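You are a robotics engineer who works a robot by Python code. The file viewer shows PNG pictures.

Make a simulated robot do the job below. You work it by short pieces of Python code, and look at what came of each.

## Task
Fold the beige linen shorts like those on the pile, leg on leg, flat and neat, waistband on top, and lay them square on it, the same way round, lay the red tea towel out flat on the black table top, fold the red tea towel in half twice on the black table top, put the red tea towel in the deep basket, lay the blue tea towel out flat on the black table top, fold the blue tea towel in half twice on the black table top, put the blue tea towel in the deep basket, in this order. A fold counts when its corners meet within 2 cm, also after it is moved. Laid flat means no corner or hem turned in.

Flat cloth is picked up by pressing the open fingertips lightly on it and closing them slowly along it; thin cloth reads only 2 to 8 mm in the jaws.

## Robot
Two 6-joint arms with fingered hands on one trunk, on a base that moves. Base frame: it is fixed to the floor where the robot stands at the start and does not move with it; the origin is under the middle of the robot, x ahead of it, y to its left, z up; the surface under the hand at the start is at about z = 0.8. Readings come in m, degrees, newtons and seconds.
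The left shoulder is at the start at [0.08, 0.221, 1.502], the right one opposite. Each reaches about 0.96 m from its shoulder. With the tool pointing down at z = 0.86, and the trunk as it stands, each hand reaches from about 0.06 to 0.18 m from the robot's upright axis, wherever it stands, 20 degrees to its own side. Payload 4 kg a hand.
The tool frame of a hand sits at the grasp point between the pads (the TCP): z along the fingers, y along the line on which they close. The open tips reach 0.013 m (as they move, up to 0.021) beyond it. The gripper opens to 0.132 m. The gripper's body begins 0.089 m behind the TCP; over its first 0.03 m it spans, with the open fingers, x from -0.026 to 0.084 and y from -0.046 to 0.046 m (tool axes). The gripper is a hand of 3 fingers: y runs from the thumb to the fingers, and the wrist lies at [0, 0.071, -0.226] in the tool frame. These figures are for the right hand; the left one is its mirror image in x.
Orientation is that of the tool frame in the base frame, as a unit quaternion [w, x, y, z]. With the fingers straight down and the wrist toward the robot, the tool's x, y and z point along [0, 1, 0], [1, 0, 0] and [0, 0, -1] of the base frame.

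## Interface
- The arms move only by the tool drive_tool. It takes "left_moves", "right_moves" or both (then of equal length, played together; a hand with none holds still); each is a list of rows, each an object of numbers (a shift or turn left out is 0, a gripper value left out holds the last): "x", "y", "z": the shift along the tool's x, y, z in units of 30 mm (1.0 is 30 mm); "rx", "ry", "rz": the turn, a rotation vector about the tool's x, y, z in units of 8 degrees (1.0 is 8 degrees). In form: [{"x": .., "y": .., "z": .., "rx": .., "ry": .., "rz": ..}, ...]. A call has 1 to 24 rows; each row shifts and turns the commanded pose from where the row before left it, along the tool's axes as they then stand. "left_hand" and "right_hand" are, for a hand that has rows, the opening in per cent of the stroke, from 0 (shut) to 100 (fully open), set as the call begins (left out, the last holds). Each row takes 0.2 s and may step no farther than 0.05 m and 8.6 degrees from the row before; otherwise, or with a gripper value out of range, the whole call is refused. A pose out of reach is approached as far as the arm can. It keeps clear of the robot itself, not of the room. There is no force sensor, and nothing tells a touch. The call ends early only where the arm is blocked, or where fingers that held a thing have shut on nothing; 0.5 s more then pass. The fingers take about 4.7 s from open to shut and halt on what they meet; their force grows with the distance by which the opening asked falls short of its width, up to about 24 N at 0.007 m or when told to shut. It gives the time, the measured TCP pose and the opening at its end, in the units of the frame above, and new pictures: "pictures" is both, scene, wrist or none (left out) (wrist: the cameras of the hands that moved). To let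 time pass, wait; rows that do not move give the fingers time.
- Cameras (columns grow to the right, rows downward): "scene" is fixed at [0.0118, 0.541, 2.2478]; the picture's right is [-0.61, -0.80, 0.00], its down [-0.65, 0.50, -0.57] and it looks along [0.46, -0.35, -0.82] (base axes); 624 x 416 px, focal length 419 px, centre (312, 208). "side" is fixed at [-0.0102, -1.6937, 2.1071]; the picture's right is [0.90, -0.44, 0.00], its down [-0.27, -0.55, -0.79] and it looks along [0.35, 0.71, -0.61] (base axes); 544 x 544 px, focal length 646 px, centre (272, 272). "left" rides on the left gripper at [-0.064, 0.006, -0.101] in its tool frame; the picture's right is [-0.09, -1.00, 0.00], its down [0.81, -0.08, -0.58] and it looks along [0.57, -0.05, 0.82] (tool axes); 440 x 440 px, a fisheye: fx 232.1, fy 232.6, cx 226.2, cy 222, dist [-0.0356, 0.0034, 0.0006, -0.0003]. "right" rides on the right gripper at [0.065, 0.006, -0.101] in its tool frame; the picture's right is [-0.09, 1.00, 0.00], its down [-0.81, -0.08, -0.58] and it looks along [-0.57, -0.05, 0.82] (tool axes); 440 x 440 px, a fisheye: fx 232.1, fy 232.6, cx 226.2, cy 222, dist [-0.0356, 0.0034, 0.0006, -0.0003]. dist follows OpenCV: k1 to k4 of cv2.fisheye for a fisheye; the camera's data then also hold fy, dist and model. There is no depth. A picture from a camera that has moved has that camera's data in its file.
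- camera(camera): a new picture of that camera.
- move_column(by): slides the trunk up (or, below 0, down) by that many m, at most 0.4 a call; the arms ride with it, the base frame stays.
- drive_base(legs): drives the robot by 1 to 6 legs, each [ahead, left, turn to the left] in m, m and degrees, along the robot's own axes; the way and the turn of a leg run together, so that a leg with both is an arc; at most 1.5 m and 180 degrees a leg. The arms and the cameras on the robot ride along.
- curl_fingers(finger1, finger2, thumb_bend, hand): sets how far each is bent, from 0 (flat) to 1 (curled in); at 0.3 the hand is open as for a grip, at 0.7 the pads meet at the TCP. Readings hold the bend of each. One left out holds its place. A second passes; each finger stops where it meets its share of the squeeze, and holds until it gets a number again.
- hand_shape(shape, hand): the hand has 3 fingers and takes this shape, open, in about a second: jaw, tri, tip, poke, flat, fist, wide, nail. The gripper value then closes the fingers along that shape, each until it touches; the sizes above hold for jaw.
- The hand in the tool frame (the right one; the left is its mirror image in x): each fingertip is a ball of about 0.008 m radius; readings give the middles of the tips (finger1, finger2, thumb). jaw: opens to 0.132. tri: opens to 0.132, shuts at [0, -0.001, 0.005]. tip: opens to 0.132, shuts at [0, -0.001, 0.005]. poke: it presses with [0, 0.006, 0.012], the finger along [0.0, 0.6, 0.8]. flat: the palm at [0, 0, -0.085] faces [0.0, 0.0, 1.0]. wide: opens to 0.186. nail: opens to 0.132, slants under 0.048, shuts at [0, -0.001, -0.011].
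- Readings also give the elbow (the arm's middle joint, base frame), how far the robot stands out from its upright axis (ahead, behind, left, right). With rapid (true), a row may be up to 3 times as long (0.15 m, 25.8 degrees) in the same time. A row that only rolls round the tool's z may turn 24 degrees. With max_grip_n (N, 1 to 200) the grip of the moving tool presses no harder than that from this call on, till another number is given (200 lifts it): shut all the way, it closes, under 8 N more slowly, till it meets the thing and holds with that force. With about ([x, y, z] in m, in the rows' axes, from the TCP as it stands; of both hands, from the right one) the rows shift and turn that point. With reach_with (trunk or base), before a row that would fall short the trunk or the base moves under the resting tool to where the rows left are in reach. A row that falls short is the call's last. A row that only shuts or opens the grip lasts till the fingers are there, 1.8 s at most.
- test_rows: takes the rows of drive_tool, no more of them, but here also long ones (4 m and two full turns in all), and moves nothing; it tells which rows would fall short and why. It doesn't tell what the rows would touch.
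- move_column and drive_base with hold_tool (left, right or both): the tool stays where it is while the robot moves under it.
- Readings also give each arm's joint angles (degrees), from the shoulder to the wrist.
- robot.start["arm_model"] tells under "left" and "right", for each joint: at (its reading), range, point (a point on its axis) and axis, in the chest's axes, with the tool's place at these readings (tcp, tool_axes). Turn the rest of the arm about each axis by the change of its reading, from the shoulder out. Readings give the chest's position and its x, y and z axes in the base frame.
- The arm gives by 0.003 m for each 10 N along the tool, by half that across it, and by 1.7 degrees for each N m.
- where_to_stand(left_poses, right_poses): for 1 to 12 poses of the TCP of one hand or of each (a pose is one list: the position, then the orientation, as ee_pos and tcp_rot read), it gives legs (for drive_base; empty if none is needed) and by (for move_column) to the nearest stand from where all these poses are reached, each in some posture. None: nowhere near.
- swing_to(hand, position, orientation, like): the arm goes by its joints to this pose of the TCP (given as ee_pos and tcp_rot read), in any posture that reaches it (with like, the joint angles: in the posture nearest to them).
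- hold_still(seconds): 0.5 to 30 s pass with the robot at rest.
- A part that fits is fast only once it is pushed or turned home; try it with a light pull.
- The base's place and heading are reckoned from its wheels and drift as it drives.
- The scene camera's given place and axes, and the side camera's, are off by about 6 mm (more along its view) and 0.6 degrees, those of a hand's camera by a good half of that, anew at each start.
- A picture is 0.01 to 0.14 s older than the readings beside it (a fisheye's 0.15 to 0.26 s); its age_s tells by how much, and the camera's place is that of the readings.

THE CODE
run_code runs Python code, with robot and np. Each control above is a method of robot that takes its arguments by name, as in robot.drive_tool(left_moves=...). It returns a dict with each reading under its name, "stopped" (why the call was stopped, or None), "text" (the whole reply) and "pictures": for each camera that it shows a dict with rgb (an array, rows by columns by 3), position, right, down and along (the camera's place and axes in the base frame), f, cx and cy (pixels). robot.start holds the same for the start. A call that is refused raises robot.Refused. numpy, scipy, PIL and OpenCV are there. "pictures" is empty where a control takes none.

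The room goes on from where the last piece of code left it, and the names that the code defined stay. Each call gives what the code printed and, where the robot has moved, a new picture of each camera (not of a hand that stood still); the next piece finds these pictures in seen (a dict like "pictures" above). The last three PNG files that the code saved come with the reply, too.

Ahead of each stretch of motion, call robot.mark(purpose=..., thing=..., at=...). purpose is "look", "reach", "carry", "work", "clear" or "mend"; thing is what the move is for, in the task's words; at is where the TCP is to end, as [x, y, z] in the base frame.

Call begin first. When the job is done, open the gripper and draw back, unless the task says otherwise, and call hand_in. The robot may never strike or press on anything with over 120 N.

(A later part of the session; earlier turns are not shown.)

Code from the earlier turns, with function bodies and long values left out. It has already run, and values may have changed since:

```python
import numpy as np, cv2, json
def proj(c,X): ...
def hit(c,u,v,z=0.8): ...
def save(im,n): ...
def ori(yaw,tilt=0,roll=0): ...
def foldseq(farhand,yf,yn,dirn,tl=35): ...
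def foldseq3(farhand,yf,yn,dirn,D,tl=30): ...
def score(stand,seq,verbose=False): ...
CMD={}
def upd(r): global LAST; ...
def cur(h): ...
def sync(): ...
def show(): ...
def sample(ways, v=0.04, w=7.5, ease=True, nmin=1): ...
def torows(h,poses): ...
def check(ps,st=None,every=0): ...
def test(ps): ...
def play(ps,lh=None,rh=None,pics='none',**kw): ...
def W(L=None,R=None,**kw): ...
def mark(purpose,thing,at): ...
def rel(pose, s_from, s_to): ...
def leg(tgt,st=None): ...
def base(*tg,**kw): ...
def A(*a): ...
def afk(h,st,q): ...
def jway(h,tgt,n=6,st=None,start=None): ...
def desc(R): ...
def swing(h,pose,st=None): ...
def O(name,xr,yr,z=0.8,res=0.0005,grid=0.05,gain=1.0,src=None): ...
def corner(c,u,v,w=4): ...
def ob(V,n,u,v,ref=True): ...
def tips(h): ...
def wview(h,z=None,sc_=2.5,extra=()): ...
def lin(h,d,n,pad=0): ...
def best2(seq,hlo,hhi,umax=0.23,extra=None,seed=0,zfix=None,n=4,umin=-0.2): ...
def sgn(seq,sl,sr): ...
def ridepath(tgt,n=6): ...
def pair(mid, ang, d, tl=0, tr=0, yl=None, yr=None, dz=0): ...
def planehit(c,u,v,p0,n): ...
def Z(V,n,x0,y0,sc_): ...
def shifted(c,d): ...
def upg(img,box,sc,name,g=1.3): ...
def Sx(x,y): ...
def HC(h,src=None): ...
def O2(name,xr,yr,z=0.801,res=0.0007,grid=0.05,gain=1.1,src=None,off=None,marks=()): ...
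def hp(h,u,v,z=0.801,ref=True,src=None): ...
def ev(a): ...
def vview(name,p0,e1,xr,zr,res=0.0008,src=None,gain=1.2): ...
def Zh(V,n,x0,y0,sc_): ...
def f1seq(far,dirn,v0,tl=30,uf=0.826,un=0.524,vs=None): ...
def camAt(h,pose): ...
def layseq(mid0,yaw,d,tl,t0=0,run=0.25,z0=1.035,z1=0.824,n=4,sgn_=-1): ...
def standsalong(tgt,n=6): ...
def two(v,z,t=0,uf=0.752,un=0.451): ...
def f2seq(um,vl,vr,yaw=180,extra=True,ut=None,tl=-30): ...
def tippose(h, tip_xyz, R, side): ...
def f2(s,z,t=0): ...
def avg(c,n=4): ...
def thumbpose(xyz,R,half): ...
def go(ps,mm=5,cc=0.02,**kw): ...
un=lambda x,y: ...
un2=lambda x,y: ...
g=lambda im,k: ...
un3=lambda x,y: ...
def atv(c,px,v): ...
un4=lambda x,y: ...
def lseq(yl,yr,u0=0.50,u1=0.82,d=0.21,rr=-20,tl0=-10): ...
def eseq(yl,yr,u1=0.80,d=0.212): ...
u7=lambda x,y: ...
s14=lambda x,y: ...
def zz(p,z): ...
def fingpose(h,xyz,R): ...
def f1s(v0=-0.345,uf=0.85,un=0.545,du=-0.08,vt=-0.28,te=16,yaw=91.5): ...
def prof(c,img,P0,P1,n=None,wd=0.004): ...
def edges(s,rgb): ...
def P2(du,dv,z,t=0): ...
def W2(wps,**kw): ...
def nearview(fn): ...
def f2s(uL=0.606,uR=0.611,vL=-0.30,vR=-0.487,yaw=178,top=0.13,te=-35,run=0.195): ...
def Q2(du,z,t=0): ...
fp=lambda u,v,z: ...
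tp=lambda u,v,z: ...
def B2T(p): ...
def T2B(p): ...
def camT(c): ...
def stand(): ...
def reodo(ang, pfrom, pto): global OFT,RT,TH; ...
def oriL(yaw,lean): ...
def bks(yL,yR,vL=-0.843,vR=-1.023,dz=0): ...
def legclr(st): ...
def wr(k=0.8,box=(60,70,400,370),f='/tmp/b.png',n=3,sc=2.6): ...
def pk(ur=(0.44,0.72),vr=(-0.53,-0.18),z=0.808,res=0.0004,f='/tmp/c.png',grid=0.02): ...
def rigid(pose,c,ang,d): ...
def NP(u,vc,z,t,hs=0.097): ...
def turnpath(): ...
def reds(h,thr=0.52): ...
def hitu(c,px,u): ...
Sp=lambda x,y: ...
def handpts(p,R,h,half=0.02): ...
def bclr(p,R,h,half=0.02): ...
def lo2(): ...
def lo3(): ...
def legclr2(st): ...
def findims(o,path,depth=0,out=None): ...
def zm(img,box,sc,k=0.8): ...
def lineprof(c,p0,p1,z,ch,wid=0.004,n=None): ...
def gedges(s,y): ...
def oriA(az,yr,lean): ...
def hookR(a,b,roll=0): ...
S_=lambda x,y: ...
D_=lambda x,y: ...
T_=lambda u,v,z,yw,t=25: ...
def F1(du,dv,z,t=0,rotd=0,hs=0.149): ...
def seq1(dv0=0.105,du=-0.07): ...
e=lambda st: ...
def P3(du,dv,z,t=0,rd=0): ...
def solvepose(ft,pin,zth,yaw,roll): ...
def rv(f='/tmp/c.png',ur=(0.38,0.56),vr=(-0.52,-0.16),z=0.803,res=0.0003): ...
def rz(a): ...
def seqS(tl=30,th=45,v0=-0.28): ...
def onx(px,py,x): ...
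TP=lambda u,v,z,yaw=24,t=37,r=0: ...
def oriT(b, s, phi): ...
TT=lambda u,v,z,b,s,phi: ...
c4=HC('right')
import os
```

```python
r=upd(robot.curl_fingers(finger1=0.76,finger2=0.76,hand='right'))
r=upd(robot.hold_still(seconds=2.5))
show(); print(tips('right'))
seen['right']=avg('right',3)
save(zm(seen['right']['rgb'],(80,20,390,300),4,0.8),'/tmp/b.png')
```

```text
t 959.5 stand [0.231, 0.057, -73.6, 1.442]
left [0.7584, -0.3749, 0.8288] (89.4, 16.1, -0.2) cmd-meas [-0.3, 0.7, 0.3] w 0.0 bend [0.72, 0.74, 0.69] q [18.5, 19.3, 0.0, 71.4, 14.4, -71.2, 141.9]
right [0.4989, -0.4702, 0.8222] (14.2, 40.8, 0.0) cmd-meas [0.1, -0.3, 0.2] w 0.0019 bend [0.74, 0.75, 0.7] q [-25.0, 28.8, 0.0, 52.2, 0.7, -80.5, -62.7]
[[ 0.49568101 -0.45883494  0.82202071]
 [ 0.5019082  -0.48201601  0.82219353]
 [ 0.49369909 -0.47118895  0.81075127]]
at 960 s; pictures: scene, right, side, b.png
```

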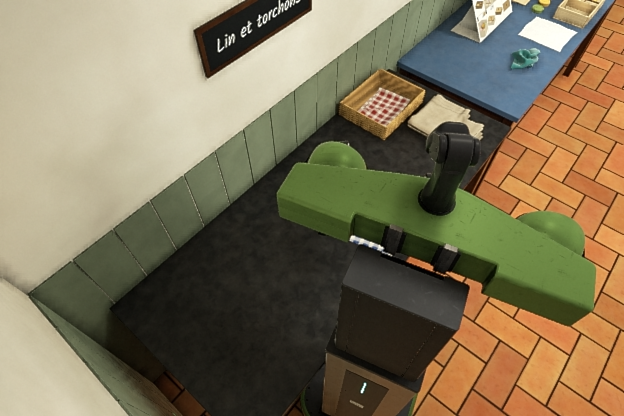

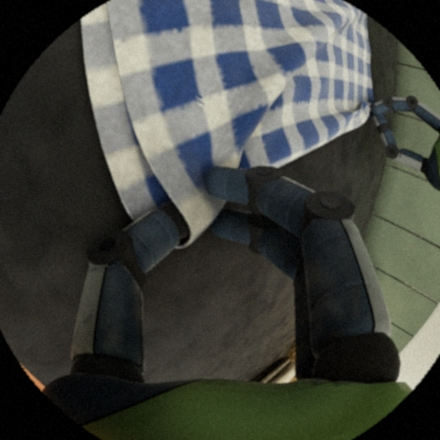

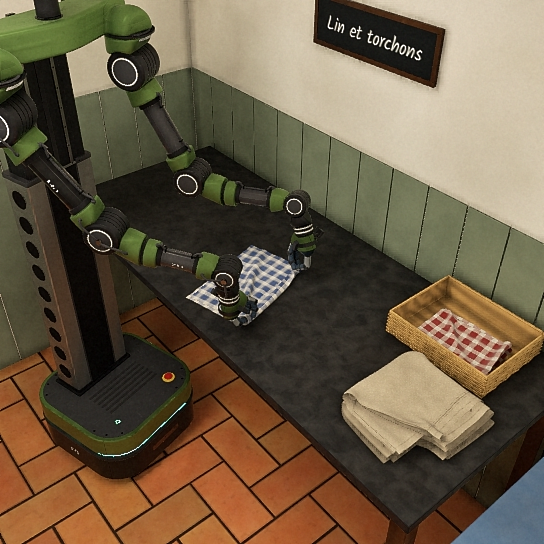

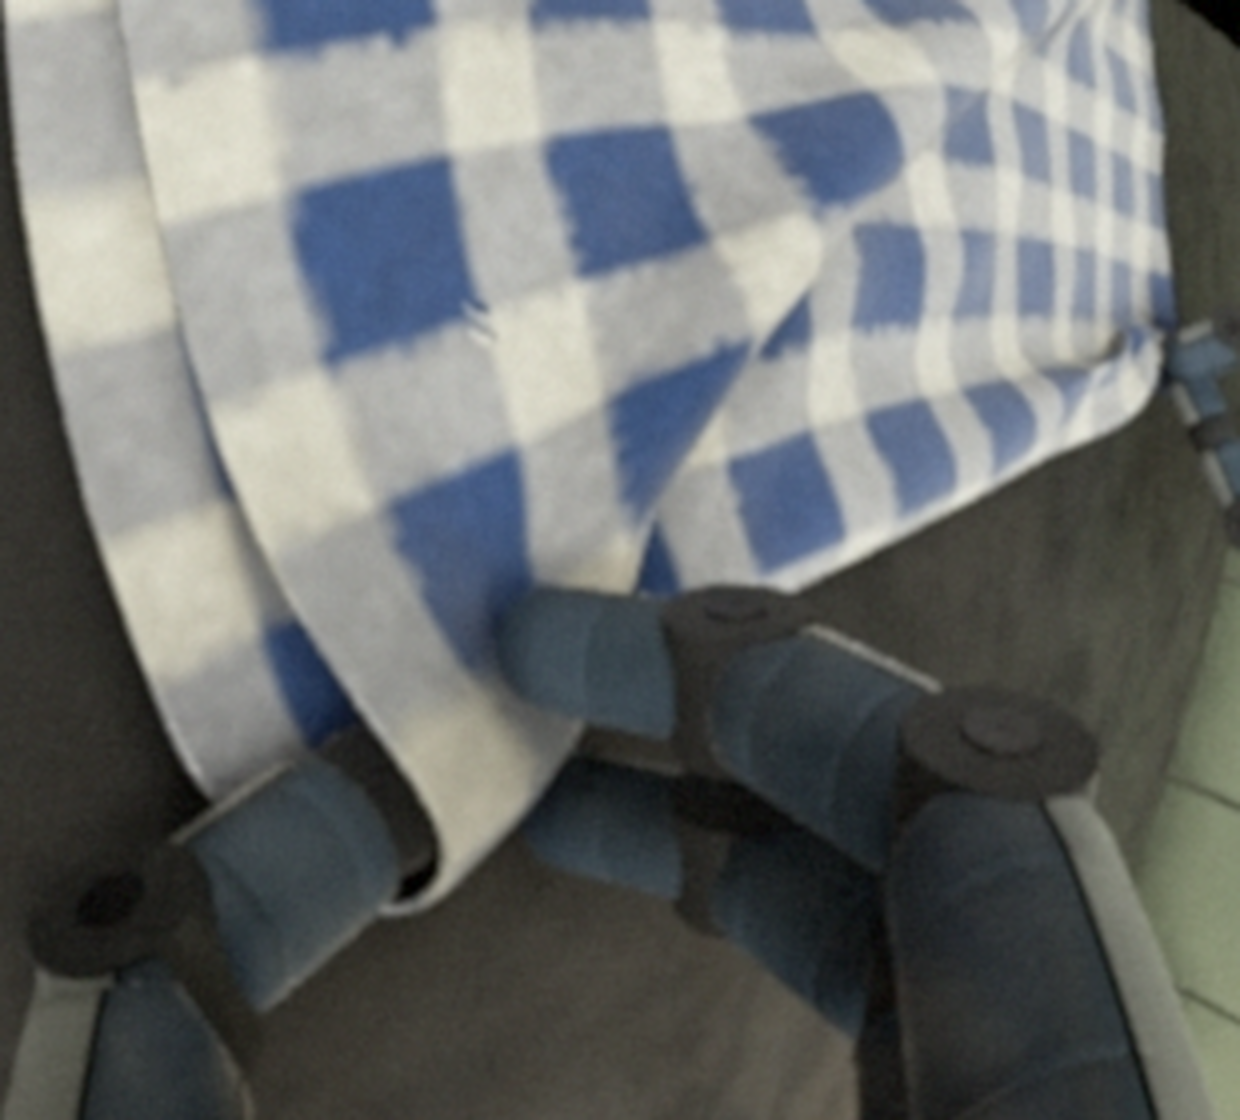

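```python
pL,RL=CMD['left']
Lw=[(pL+A(0.0,0.002,0.012),RL),(pL+A(0.001,0.004,0.030),RL)]
Rw=[TP(0.487,-0.471,0.830,15,41),TP(0.476,-0.470,0.855,17,41)]
mark('mend',"blue tea towel's first fold",Rw[-1][0])
go(W(L=Lw,R=Rw,v=0.010))
show(); print(tips('right'))
def look3(ur=(0.36,0.86),vr=(-0.58,-0.12)):
    seen['side']=avg('side',4)
    a=zm(seen['side']['rgb'],(170,225,320,345),6,0.8); b=O2('side',ur,vr,z=0.804,res=0.0007,grid=0.05)
    h=max(a.shape[0],b.shape[0]); pad=lambda x:np.pad(x,((0,h-x.shape[0]),(0,0),(0,0)))
    save(np.hstack([pad(a),pad(b)]),'/tmp/a.png')
    wr(box=(20,20,420,380),sc=2.2)
look3()
```

```text
rows 7 margin (26.3, 'right', 6, [-24.0, 25.0, 64.0, 1.0, -89.0, -67.0]) clear (0.207, 0) jump 3 minj4 52
t 961.3 stand [0.231, 0.057, -73.6, 1.442]
left [0.7593, -0.3708, 0.8585] (89.4, 16.1, -0.2) cmd-meas [-0.2, 0.6, 0.6] w 0.0 bend [0.72, 0.74, 0.69] q [18.9, 18.5, 0.0, 77.5, 14.1, -76.5, 142.9]
right [0.4805, -0.4691, 0.8629] (16.9, 41.0, 0.0) cmd-meas [-0.5, 0.3, 1.0] w 0.0019 bend [0.74, 0.75, 0.7] q [-23.3, 25.3, 0.0, 64.6, 0.9, -89.4, -67.0]
[[ 0.47615957 -0.45718217  0.86387735]
 [ 0.48407994 -0.48079915  0.86289436]
 [ 0.47540045 -0.47036674  0.85143263]]
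at 961 s; pictures: scene, right, left, side, a.png, b.png
```

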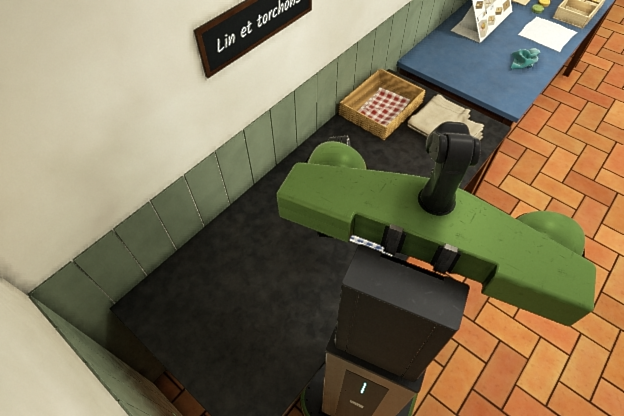

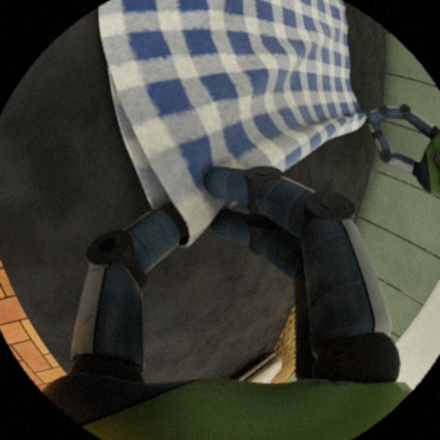

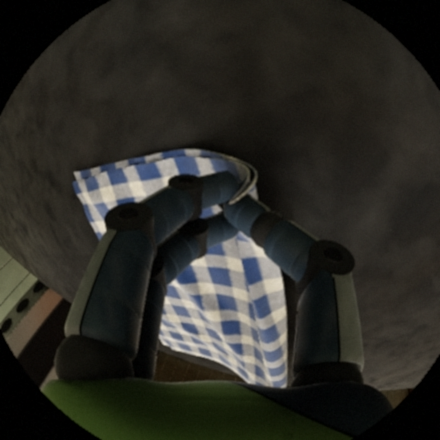

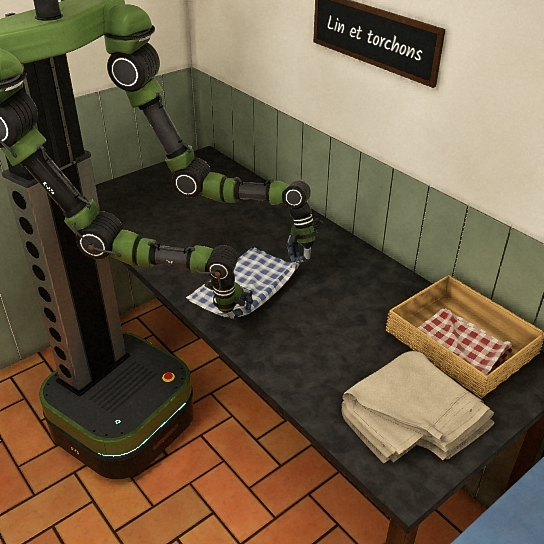

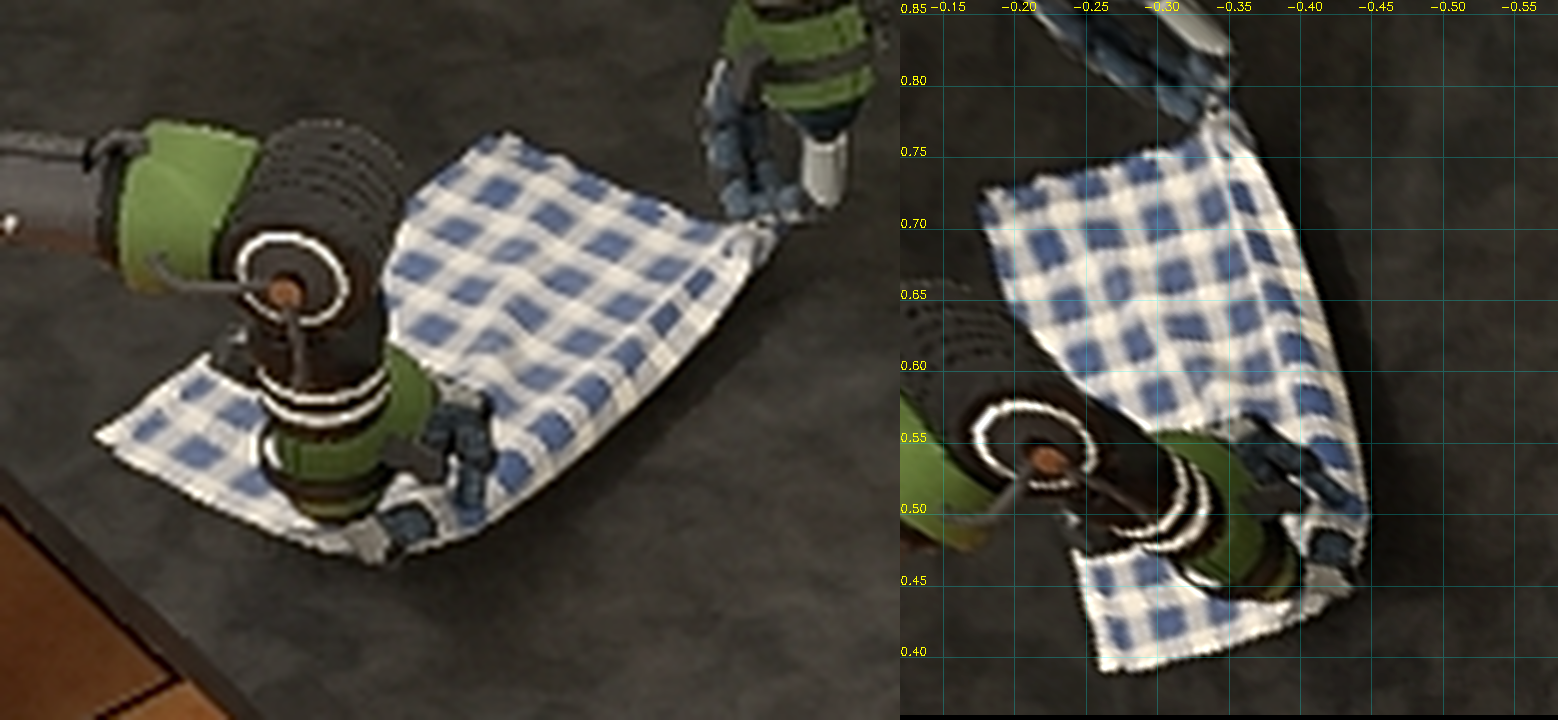

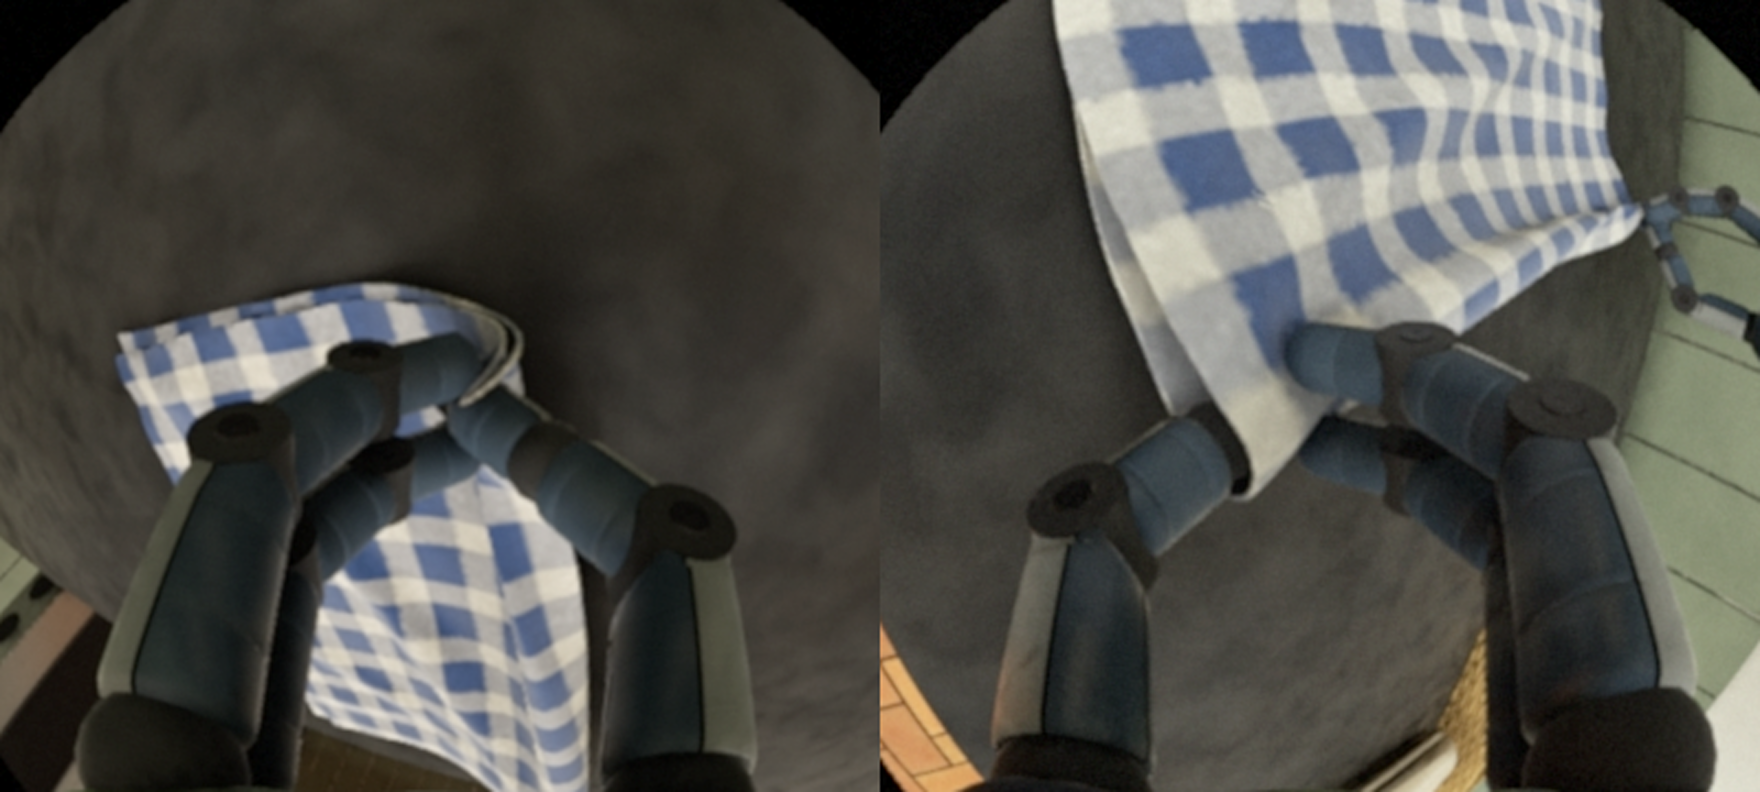

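```python
seen['left']=avg('left',6); seen['right']=avg('right',6); seen['side']=avg('side',8)
save(np.hstack([O2('left',(0.62,0.82),(-0.36,-0.12),z=0.803,res=0.0003,grid=0.02),O2('side',(0.34,0.54),(-0.42,-0.18),z=0.803,res=0.0003,grid=0.02)]),'/tmp/c.png')
save(np.hstack([zm(seen['left']['rgb'],(190,220,320,400),5,0.75),zm(seen['right']['rgb'],(220,60,400,240),5,0.75)]),'/tmp/b.png')
save(zm(seen['side']['rgb'],(225,250,310,325),12,0.8),'/tmp/a.png')
```

```text
at 961 s; pictures: c.png, b.png, a.png
```

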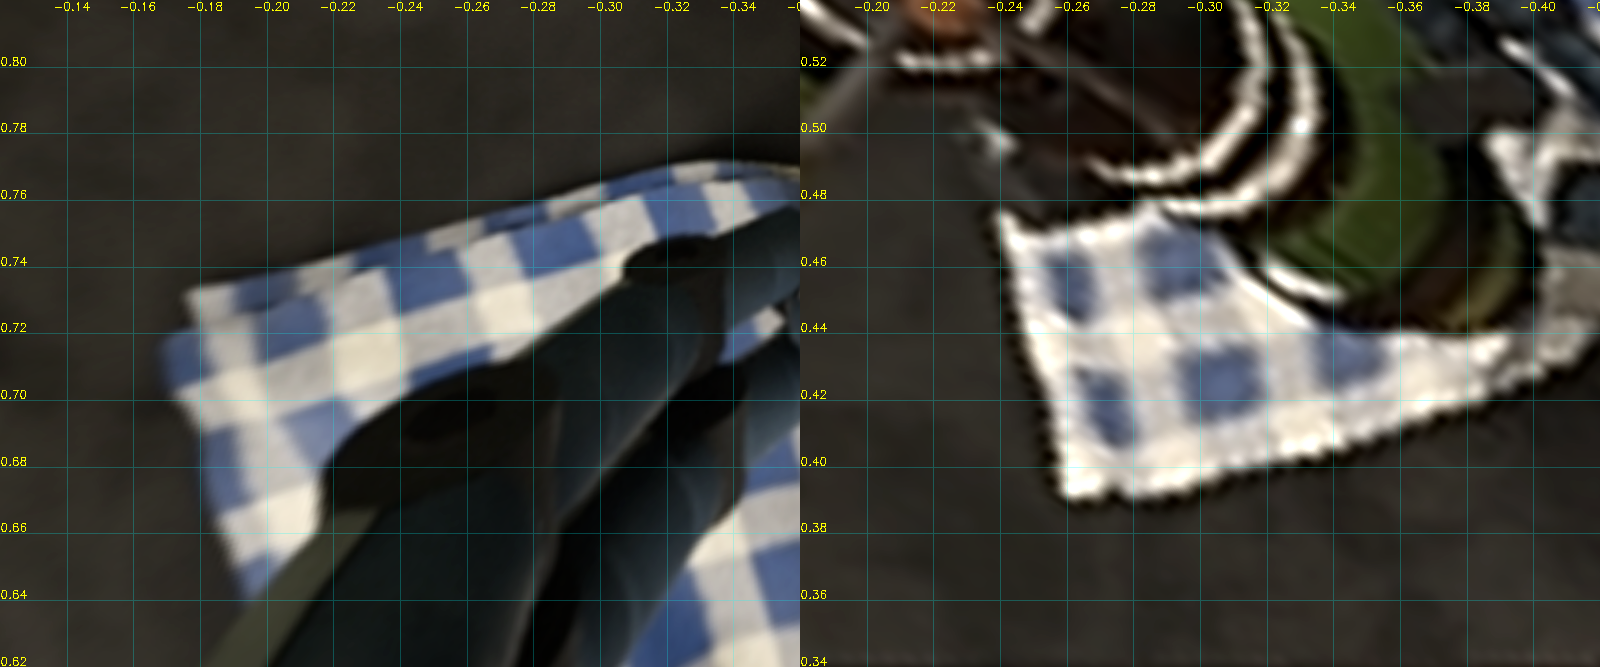

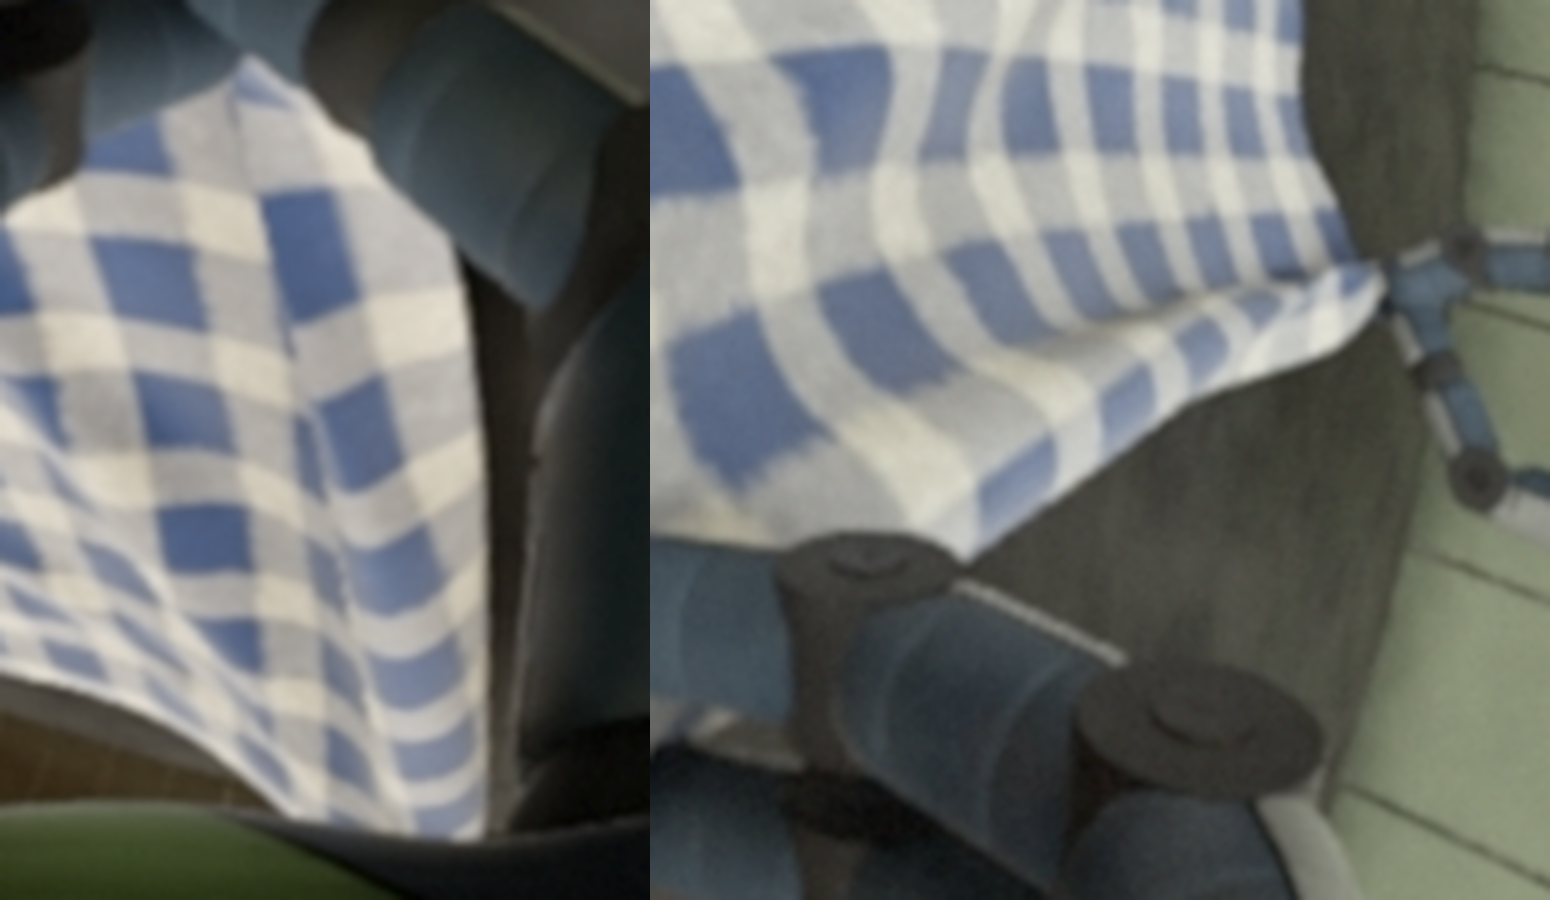

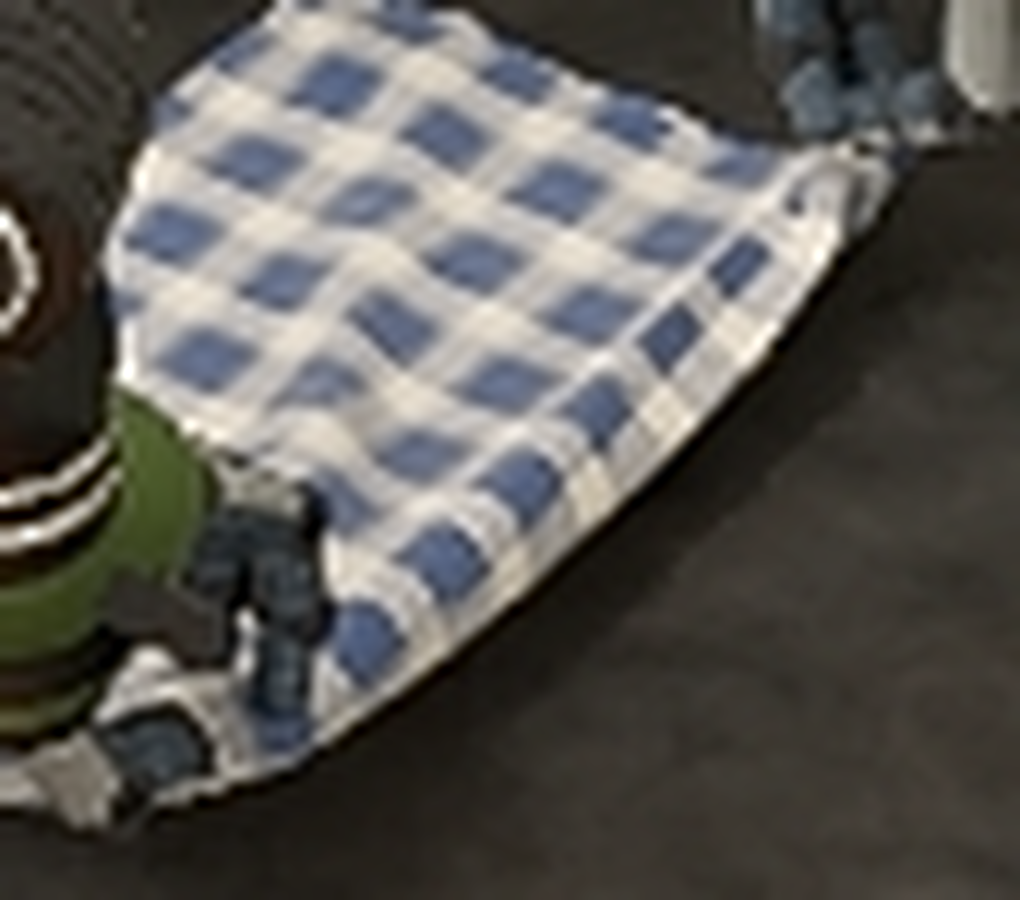

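```python
pL1,RL=CMD['left']
Lw=[(A(0.760,-0.374,0.843),RL),(A(0.761,-0.380,0.828),RL)]
Rw=[TP(0.4775,-0.4725,0.836,17,41),TP(0.479,-0.475,0.817,17,41)]
mark('mend',"blue tea towel's first fold",Rw[-1][0])
go(W(L=Lw,R=Rw,v=0.008))
show(); print(tips('right'))
look3()
```

```text
rows 7 margin (27.0, 'right', 0, [-24.0, 25.0, 63.0, 1.0, -88.0, -67.0]) clear (0.222, 6) jump 2 minj4 53
t 963.6 stand [0.231, 0.057, -73.6, 1.442]
left [0.7615, -0.3802, 0.8276] (89.4, 16.1, -0.2) cmd-meas [-0.5, 0.2, 0.4] w 0.0 bend [0.72, 0.74, 0.69] q [18.5, 20.4, 0.0, 69.6, 14.4, -70.5, 141.8]
right [0.4828, -0.4742, 0.8253] (16.9, 41.1, 0.1) cmd-meas [0.2, 0.4, 0.6] w 0.0019 bend [0.75, 0.75, 0.7] q [-23.1, 27.8, 0.0, 54.2, 1.0, -81.6, -67.3]
[[ 0.47842787 -0.46225564  0.82628936]
 [ 0.48635853 -0.48586812  0.82528176]
 [ 0.47768871 -0.47542252  0.81382473]]
at 964 s; pictures: scene, right, left, side, a.png, b.png
```

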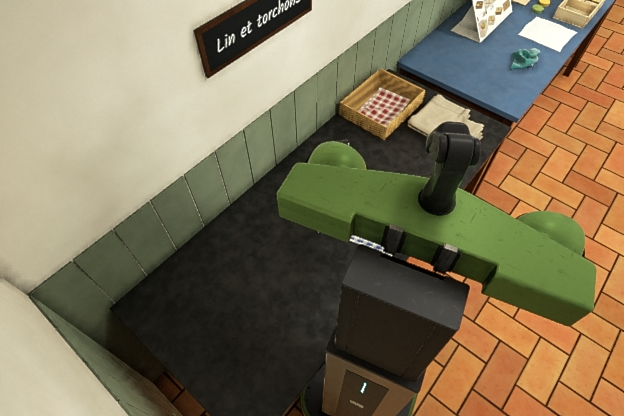

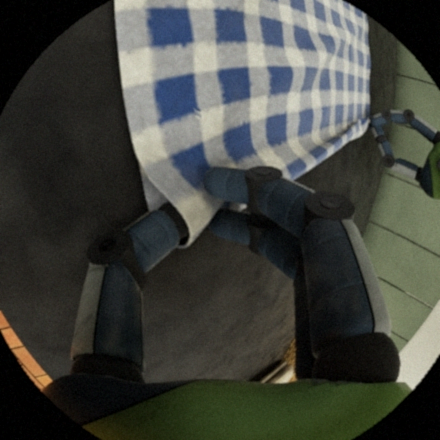

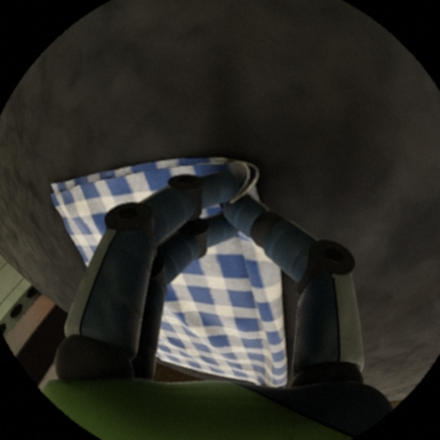

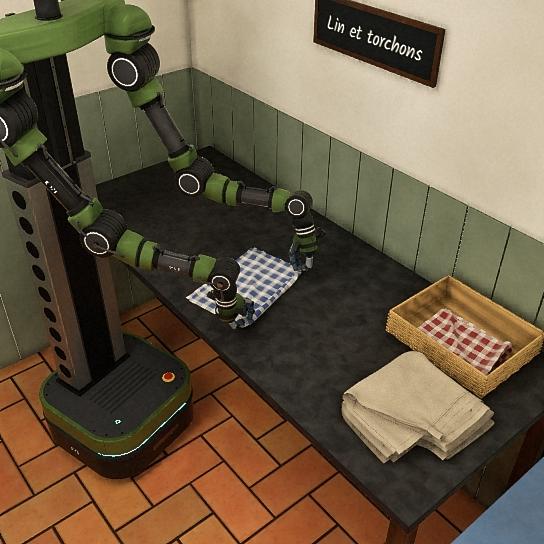

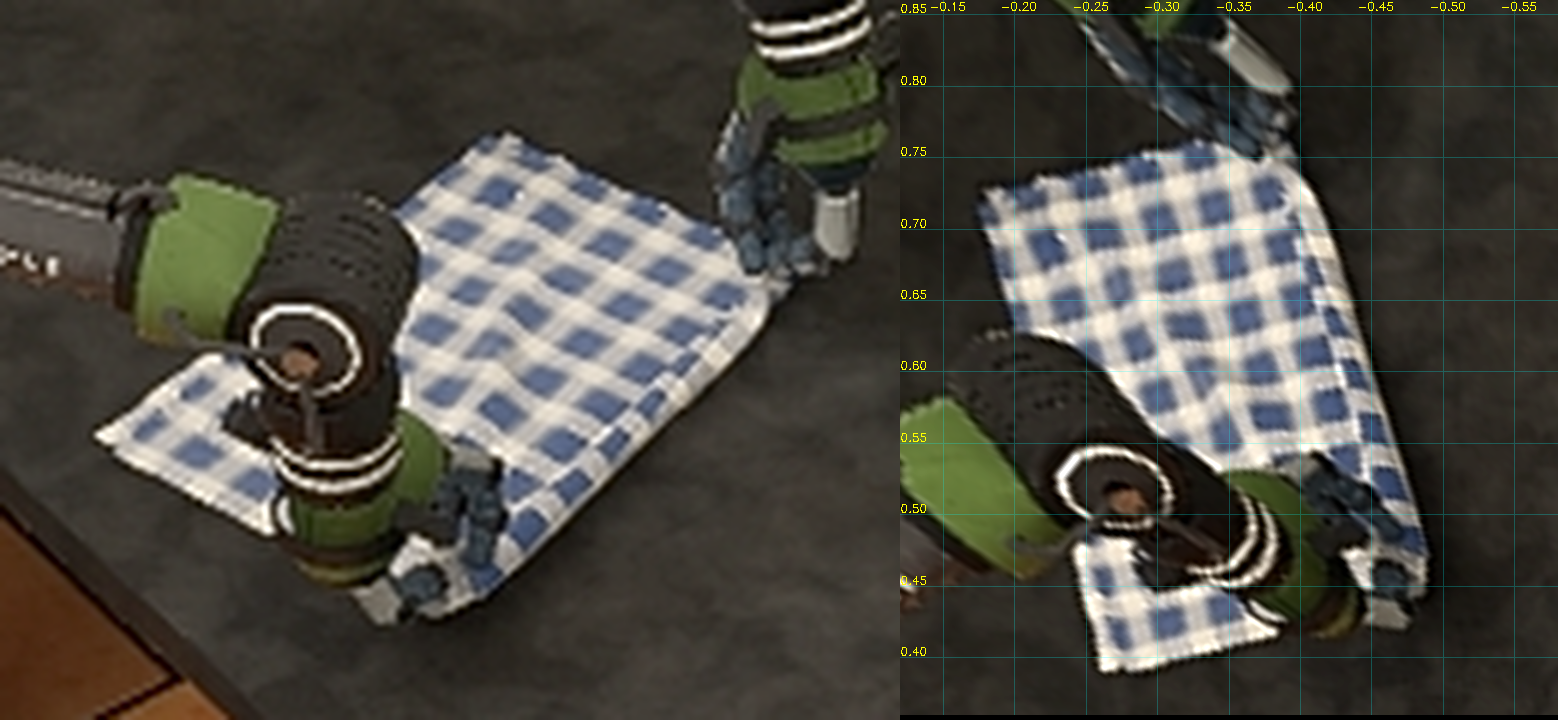

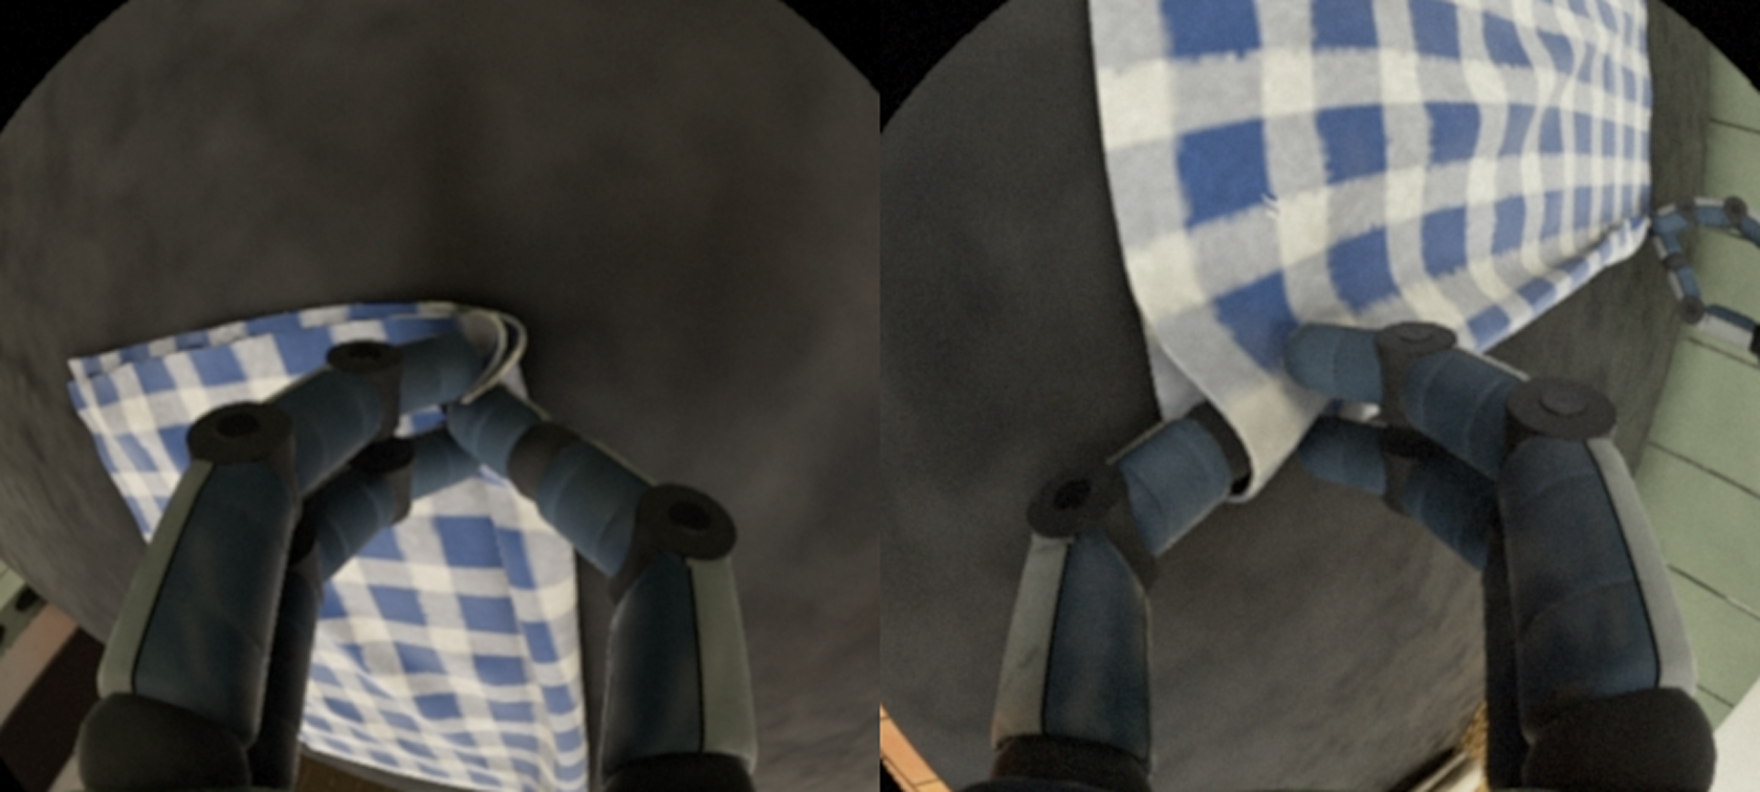

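```python
seen['left']=avg('left',6); seen['right']=avg('right',6); seen['side']=avg('side',8)
save(np.hstack([zm(seen['left']['rgb'],(190,220,320,400),5,0.75),zm(seen['right']['rgb'],(220,60,400,240),5,0.75)]),'/tmp/b.png')
save(zm(seen['side']['rgb'],(225,255,310,330),12,0.8),'/tmp/a.png')
save(np.hstack([O2('left',(0.44,0.80),(-0.52,-0.30),z=0.803,res=0.0004,grid=0.02),O2('right',(0.44,0.80),(-0.52,-0.30),z=0.803,res=0.0004,grid=0.02),O2('side',(0.44,0.80),(-0.52,-0.30),z=0.803,res=0.0004,grid=0.02)]),'/tmp/c.png')
```

```text
at 964 s; pictures: b.png, a.png, c.png
```

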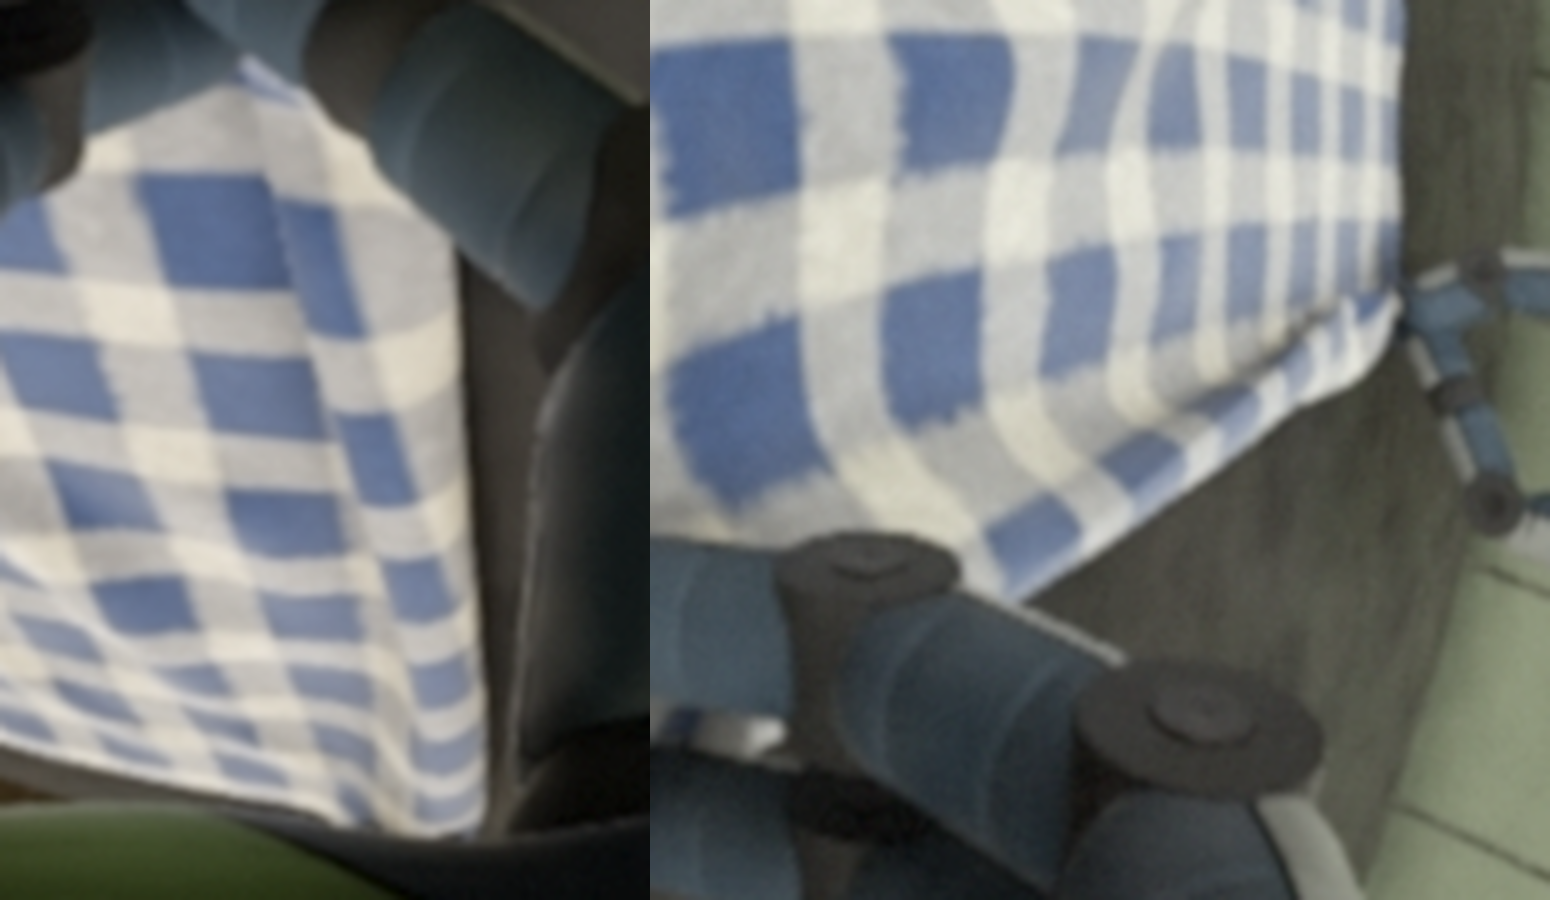

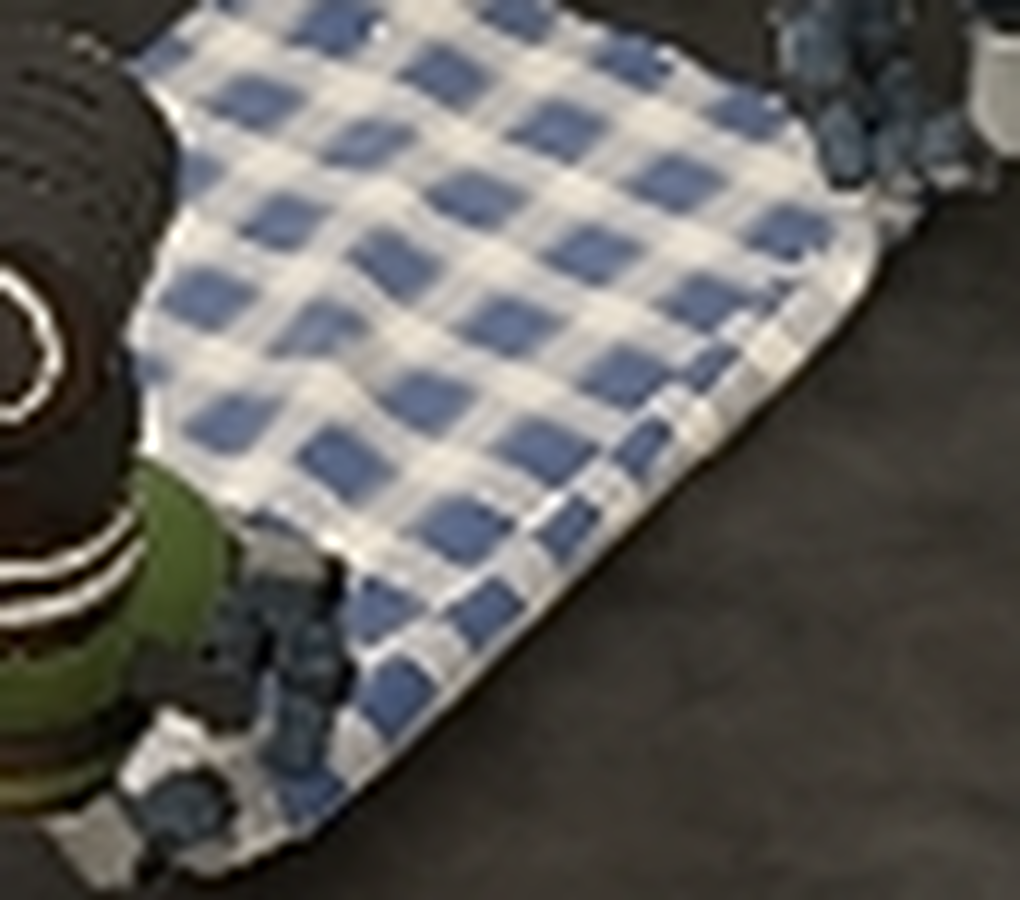

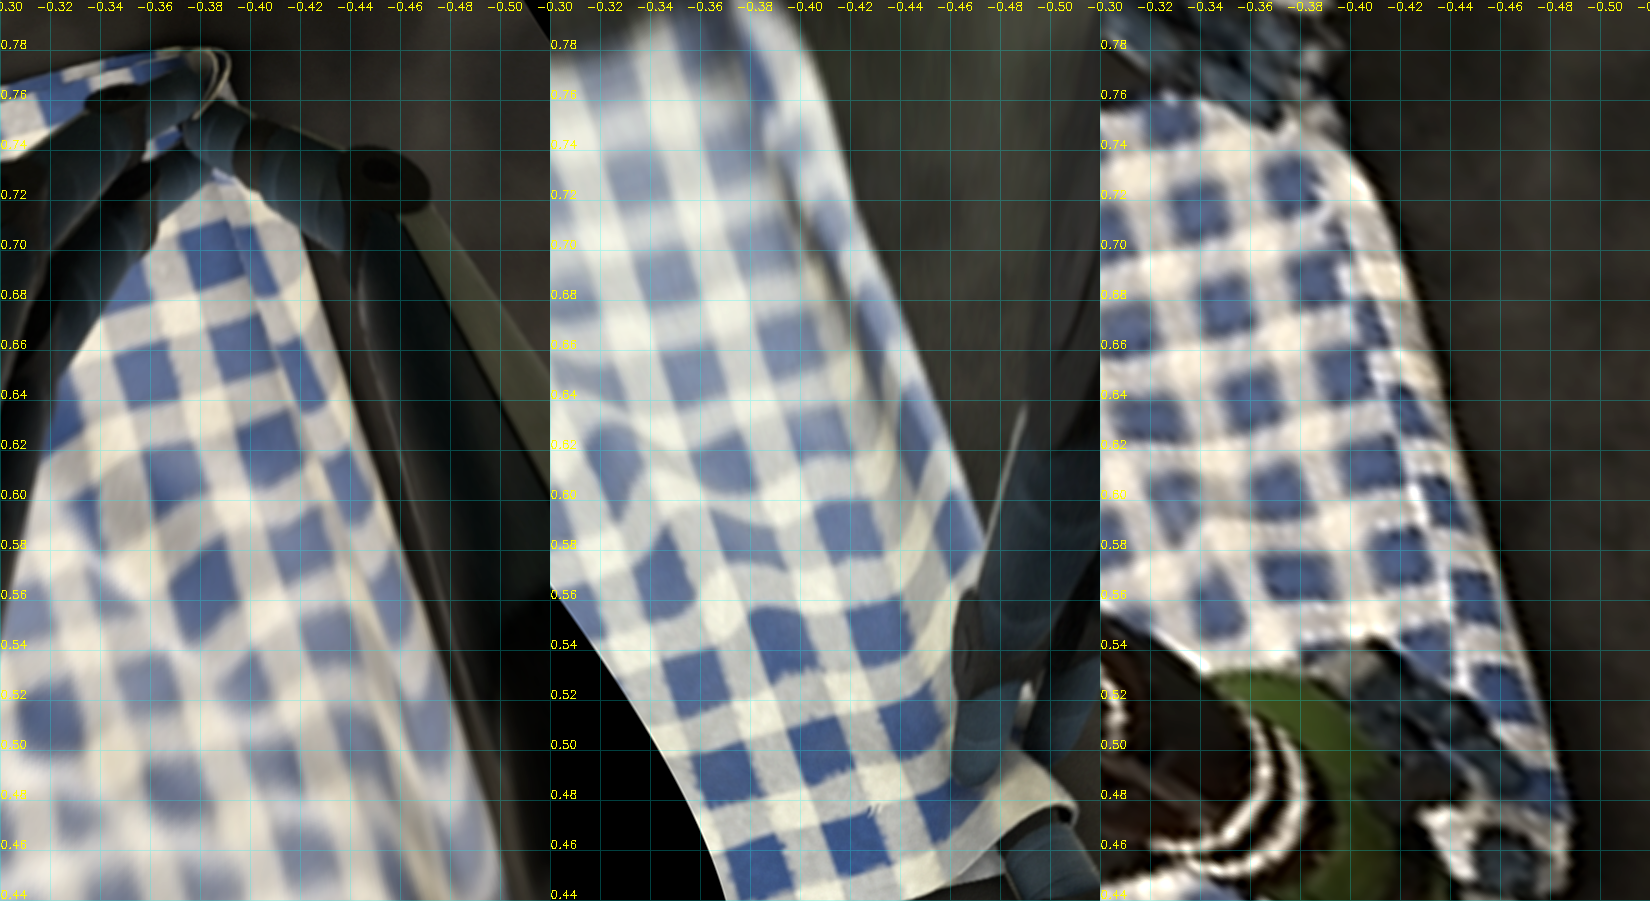

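```python
Lw=[(A(0.765,-0.392,0.8275),ori(92,19)),(A(0.769,-0.403,0.8255),ori(95,22))]
Rw=[TP(0.4805,-0.479,0.8165,17,41),TP(0.482,-0.483,0.816,16,41)]
go(W(L=Lw,R=Rw,v=0.006))
show(); print(tips('right'),tips('left'))
look3()
save(np.hstack([O2('left',(0.62,0.82),(-0.46,-0.12),z=0.803,res=0.0004,grid=0.02,src={'left':avg('left',3)}),O2('side',(0.34,0.54),(-0.42,-0.18),z=0.803,res=0.0004,grid=0.02)]),'/tmp/c.png')
```

```text
rows 6 margin (22.6, 'left', 5, [17.0, 29.0, 55.0, 9.0, -68.0, 149.0]) clear (0.222, 0) jump 3 minj4 50
t 965.2 stand [0.231, 0.057, -73.6, 1.442]
left [0.7692, -0.4038, 0.8245] (95.0, 22.0, -0.0) cmd-meas [-0.2, 0.8, 1.0] w 0.0 bend [0.72, 0.74, 0.69] q [16.4, 29.3, 0.0, 55.1, 8.9, -68.5, 149.7]
right [0.4862, -0.4825, 0.8245] (16.1, 41.0, 0.1) cmd-meas [-0.2, 0.7, 0.4] w 0.0019 bend [0.75, 0.75, 0.7] q [-22.9, 29.5, 0.0, 51.4, 0.9, -80.5, -66.7]
[[ 0.48204443 -0.47050485  0.82550883]
 [ 0.48962073 -0.49423182  0.82446448]
 [ 0.48107963 -0.48364955  0.81303622]] [[ 0.78089218 -0.39968403  0.82080828]
 [ 0.75727541 -0.40509955  0.81943713]
 [ 0.76944936 -0.40999531  0.81812701]]
at 965 s; pictures: scene, right, left, side, a.png, b.png, c.png
```

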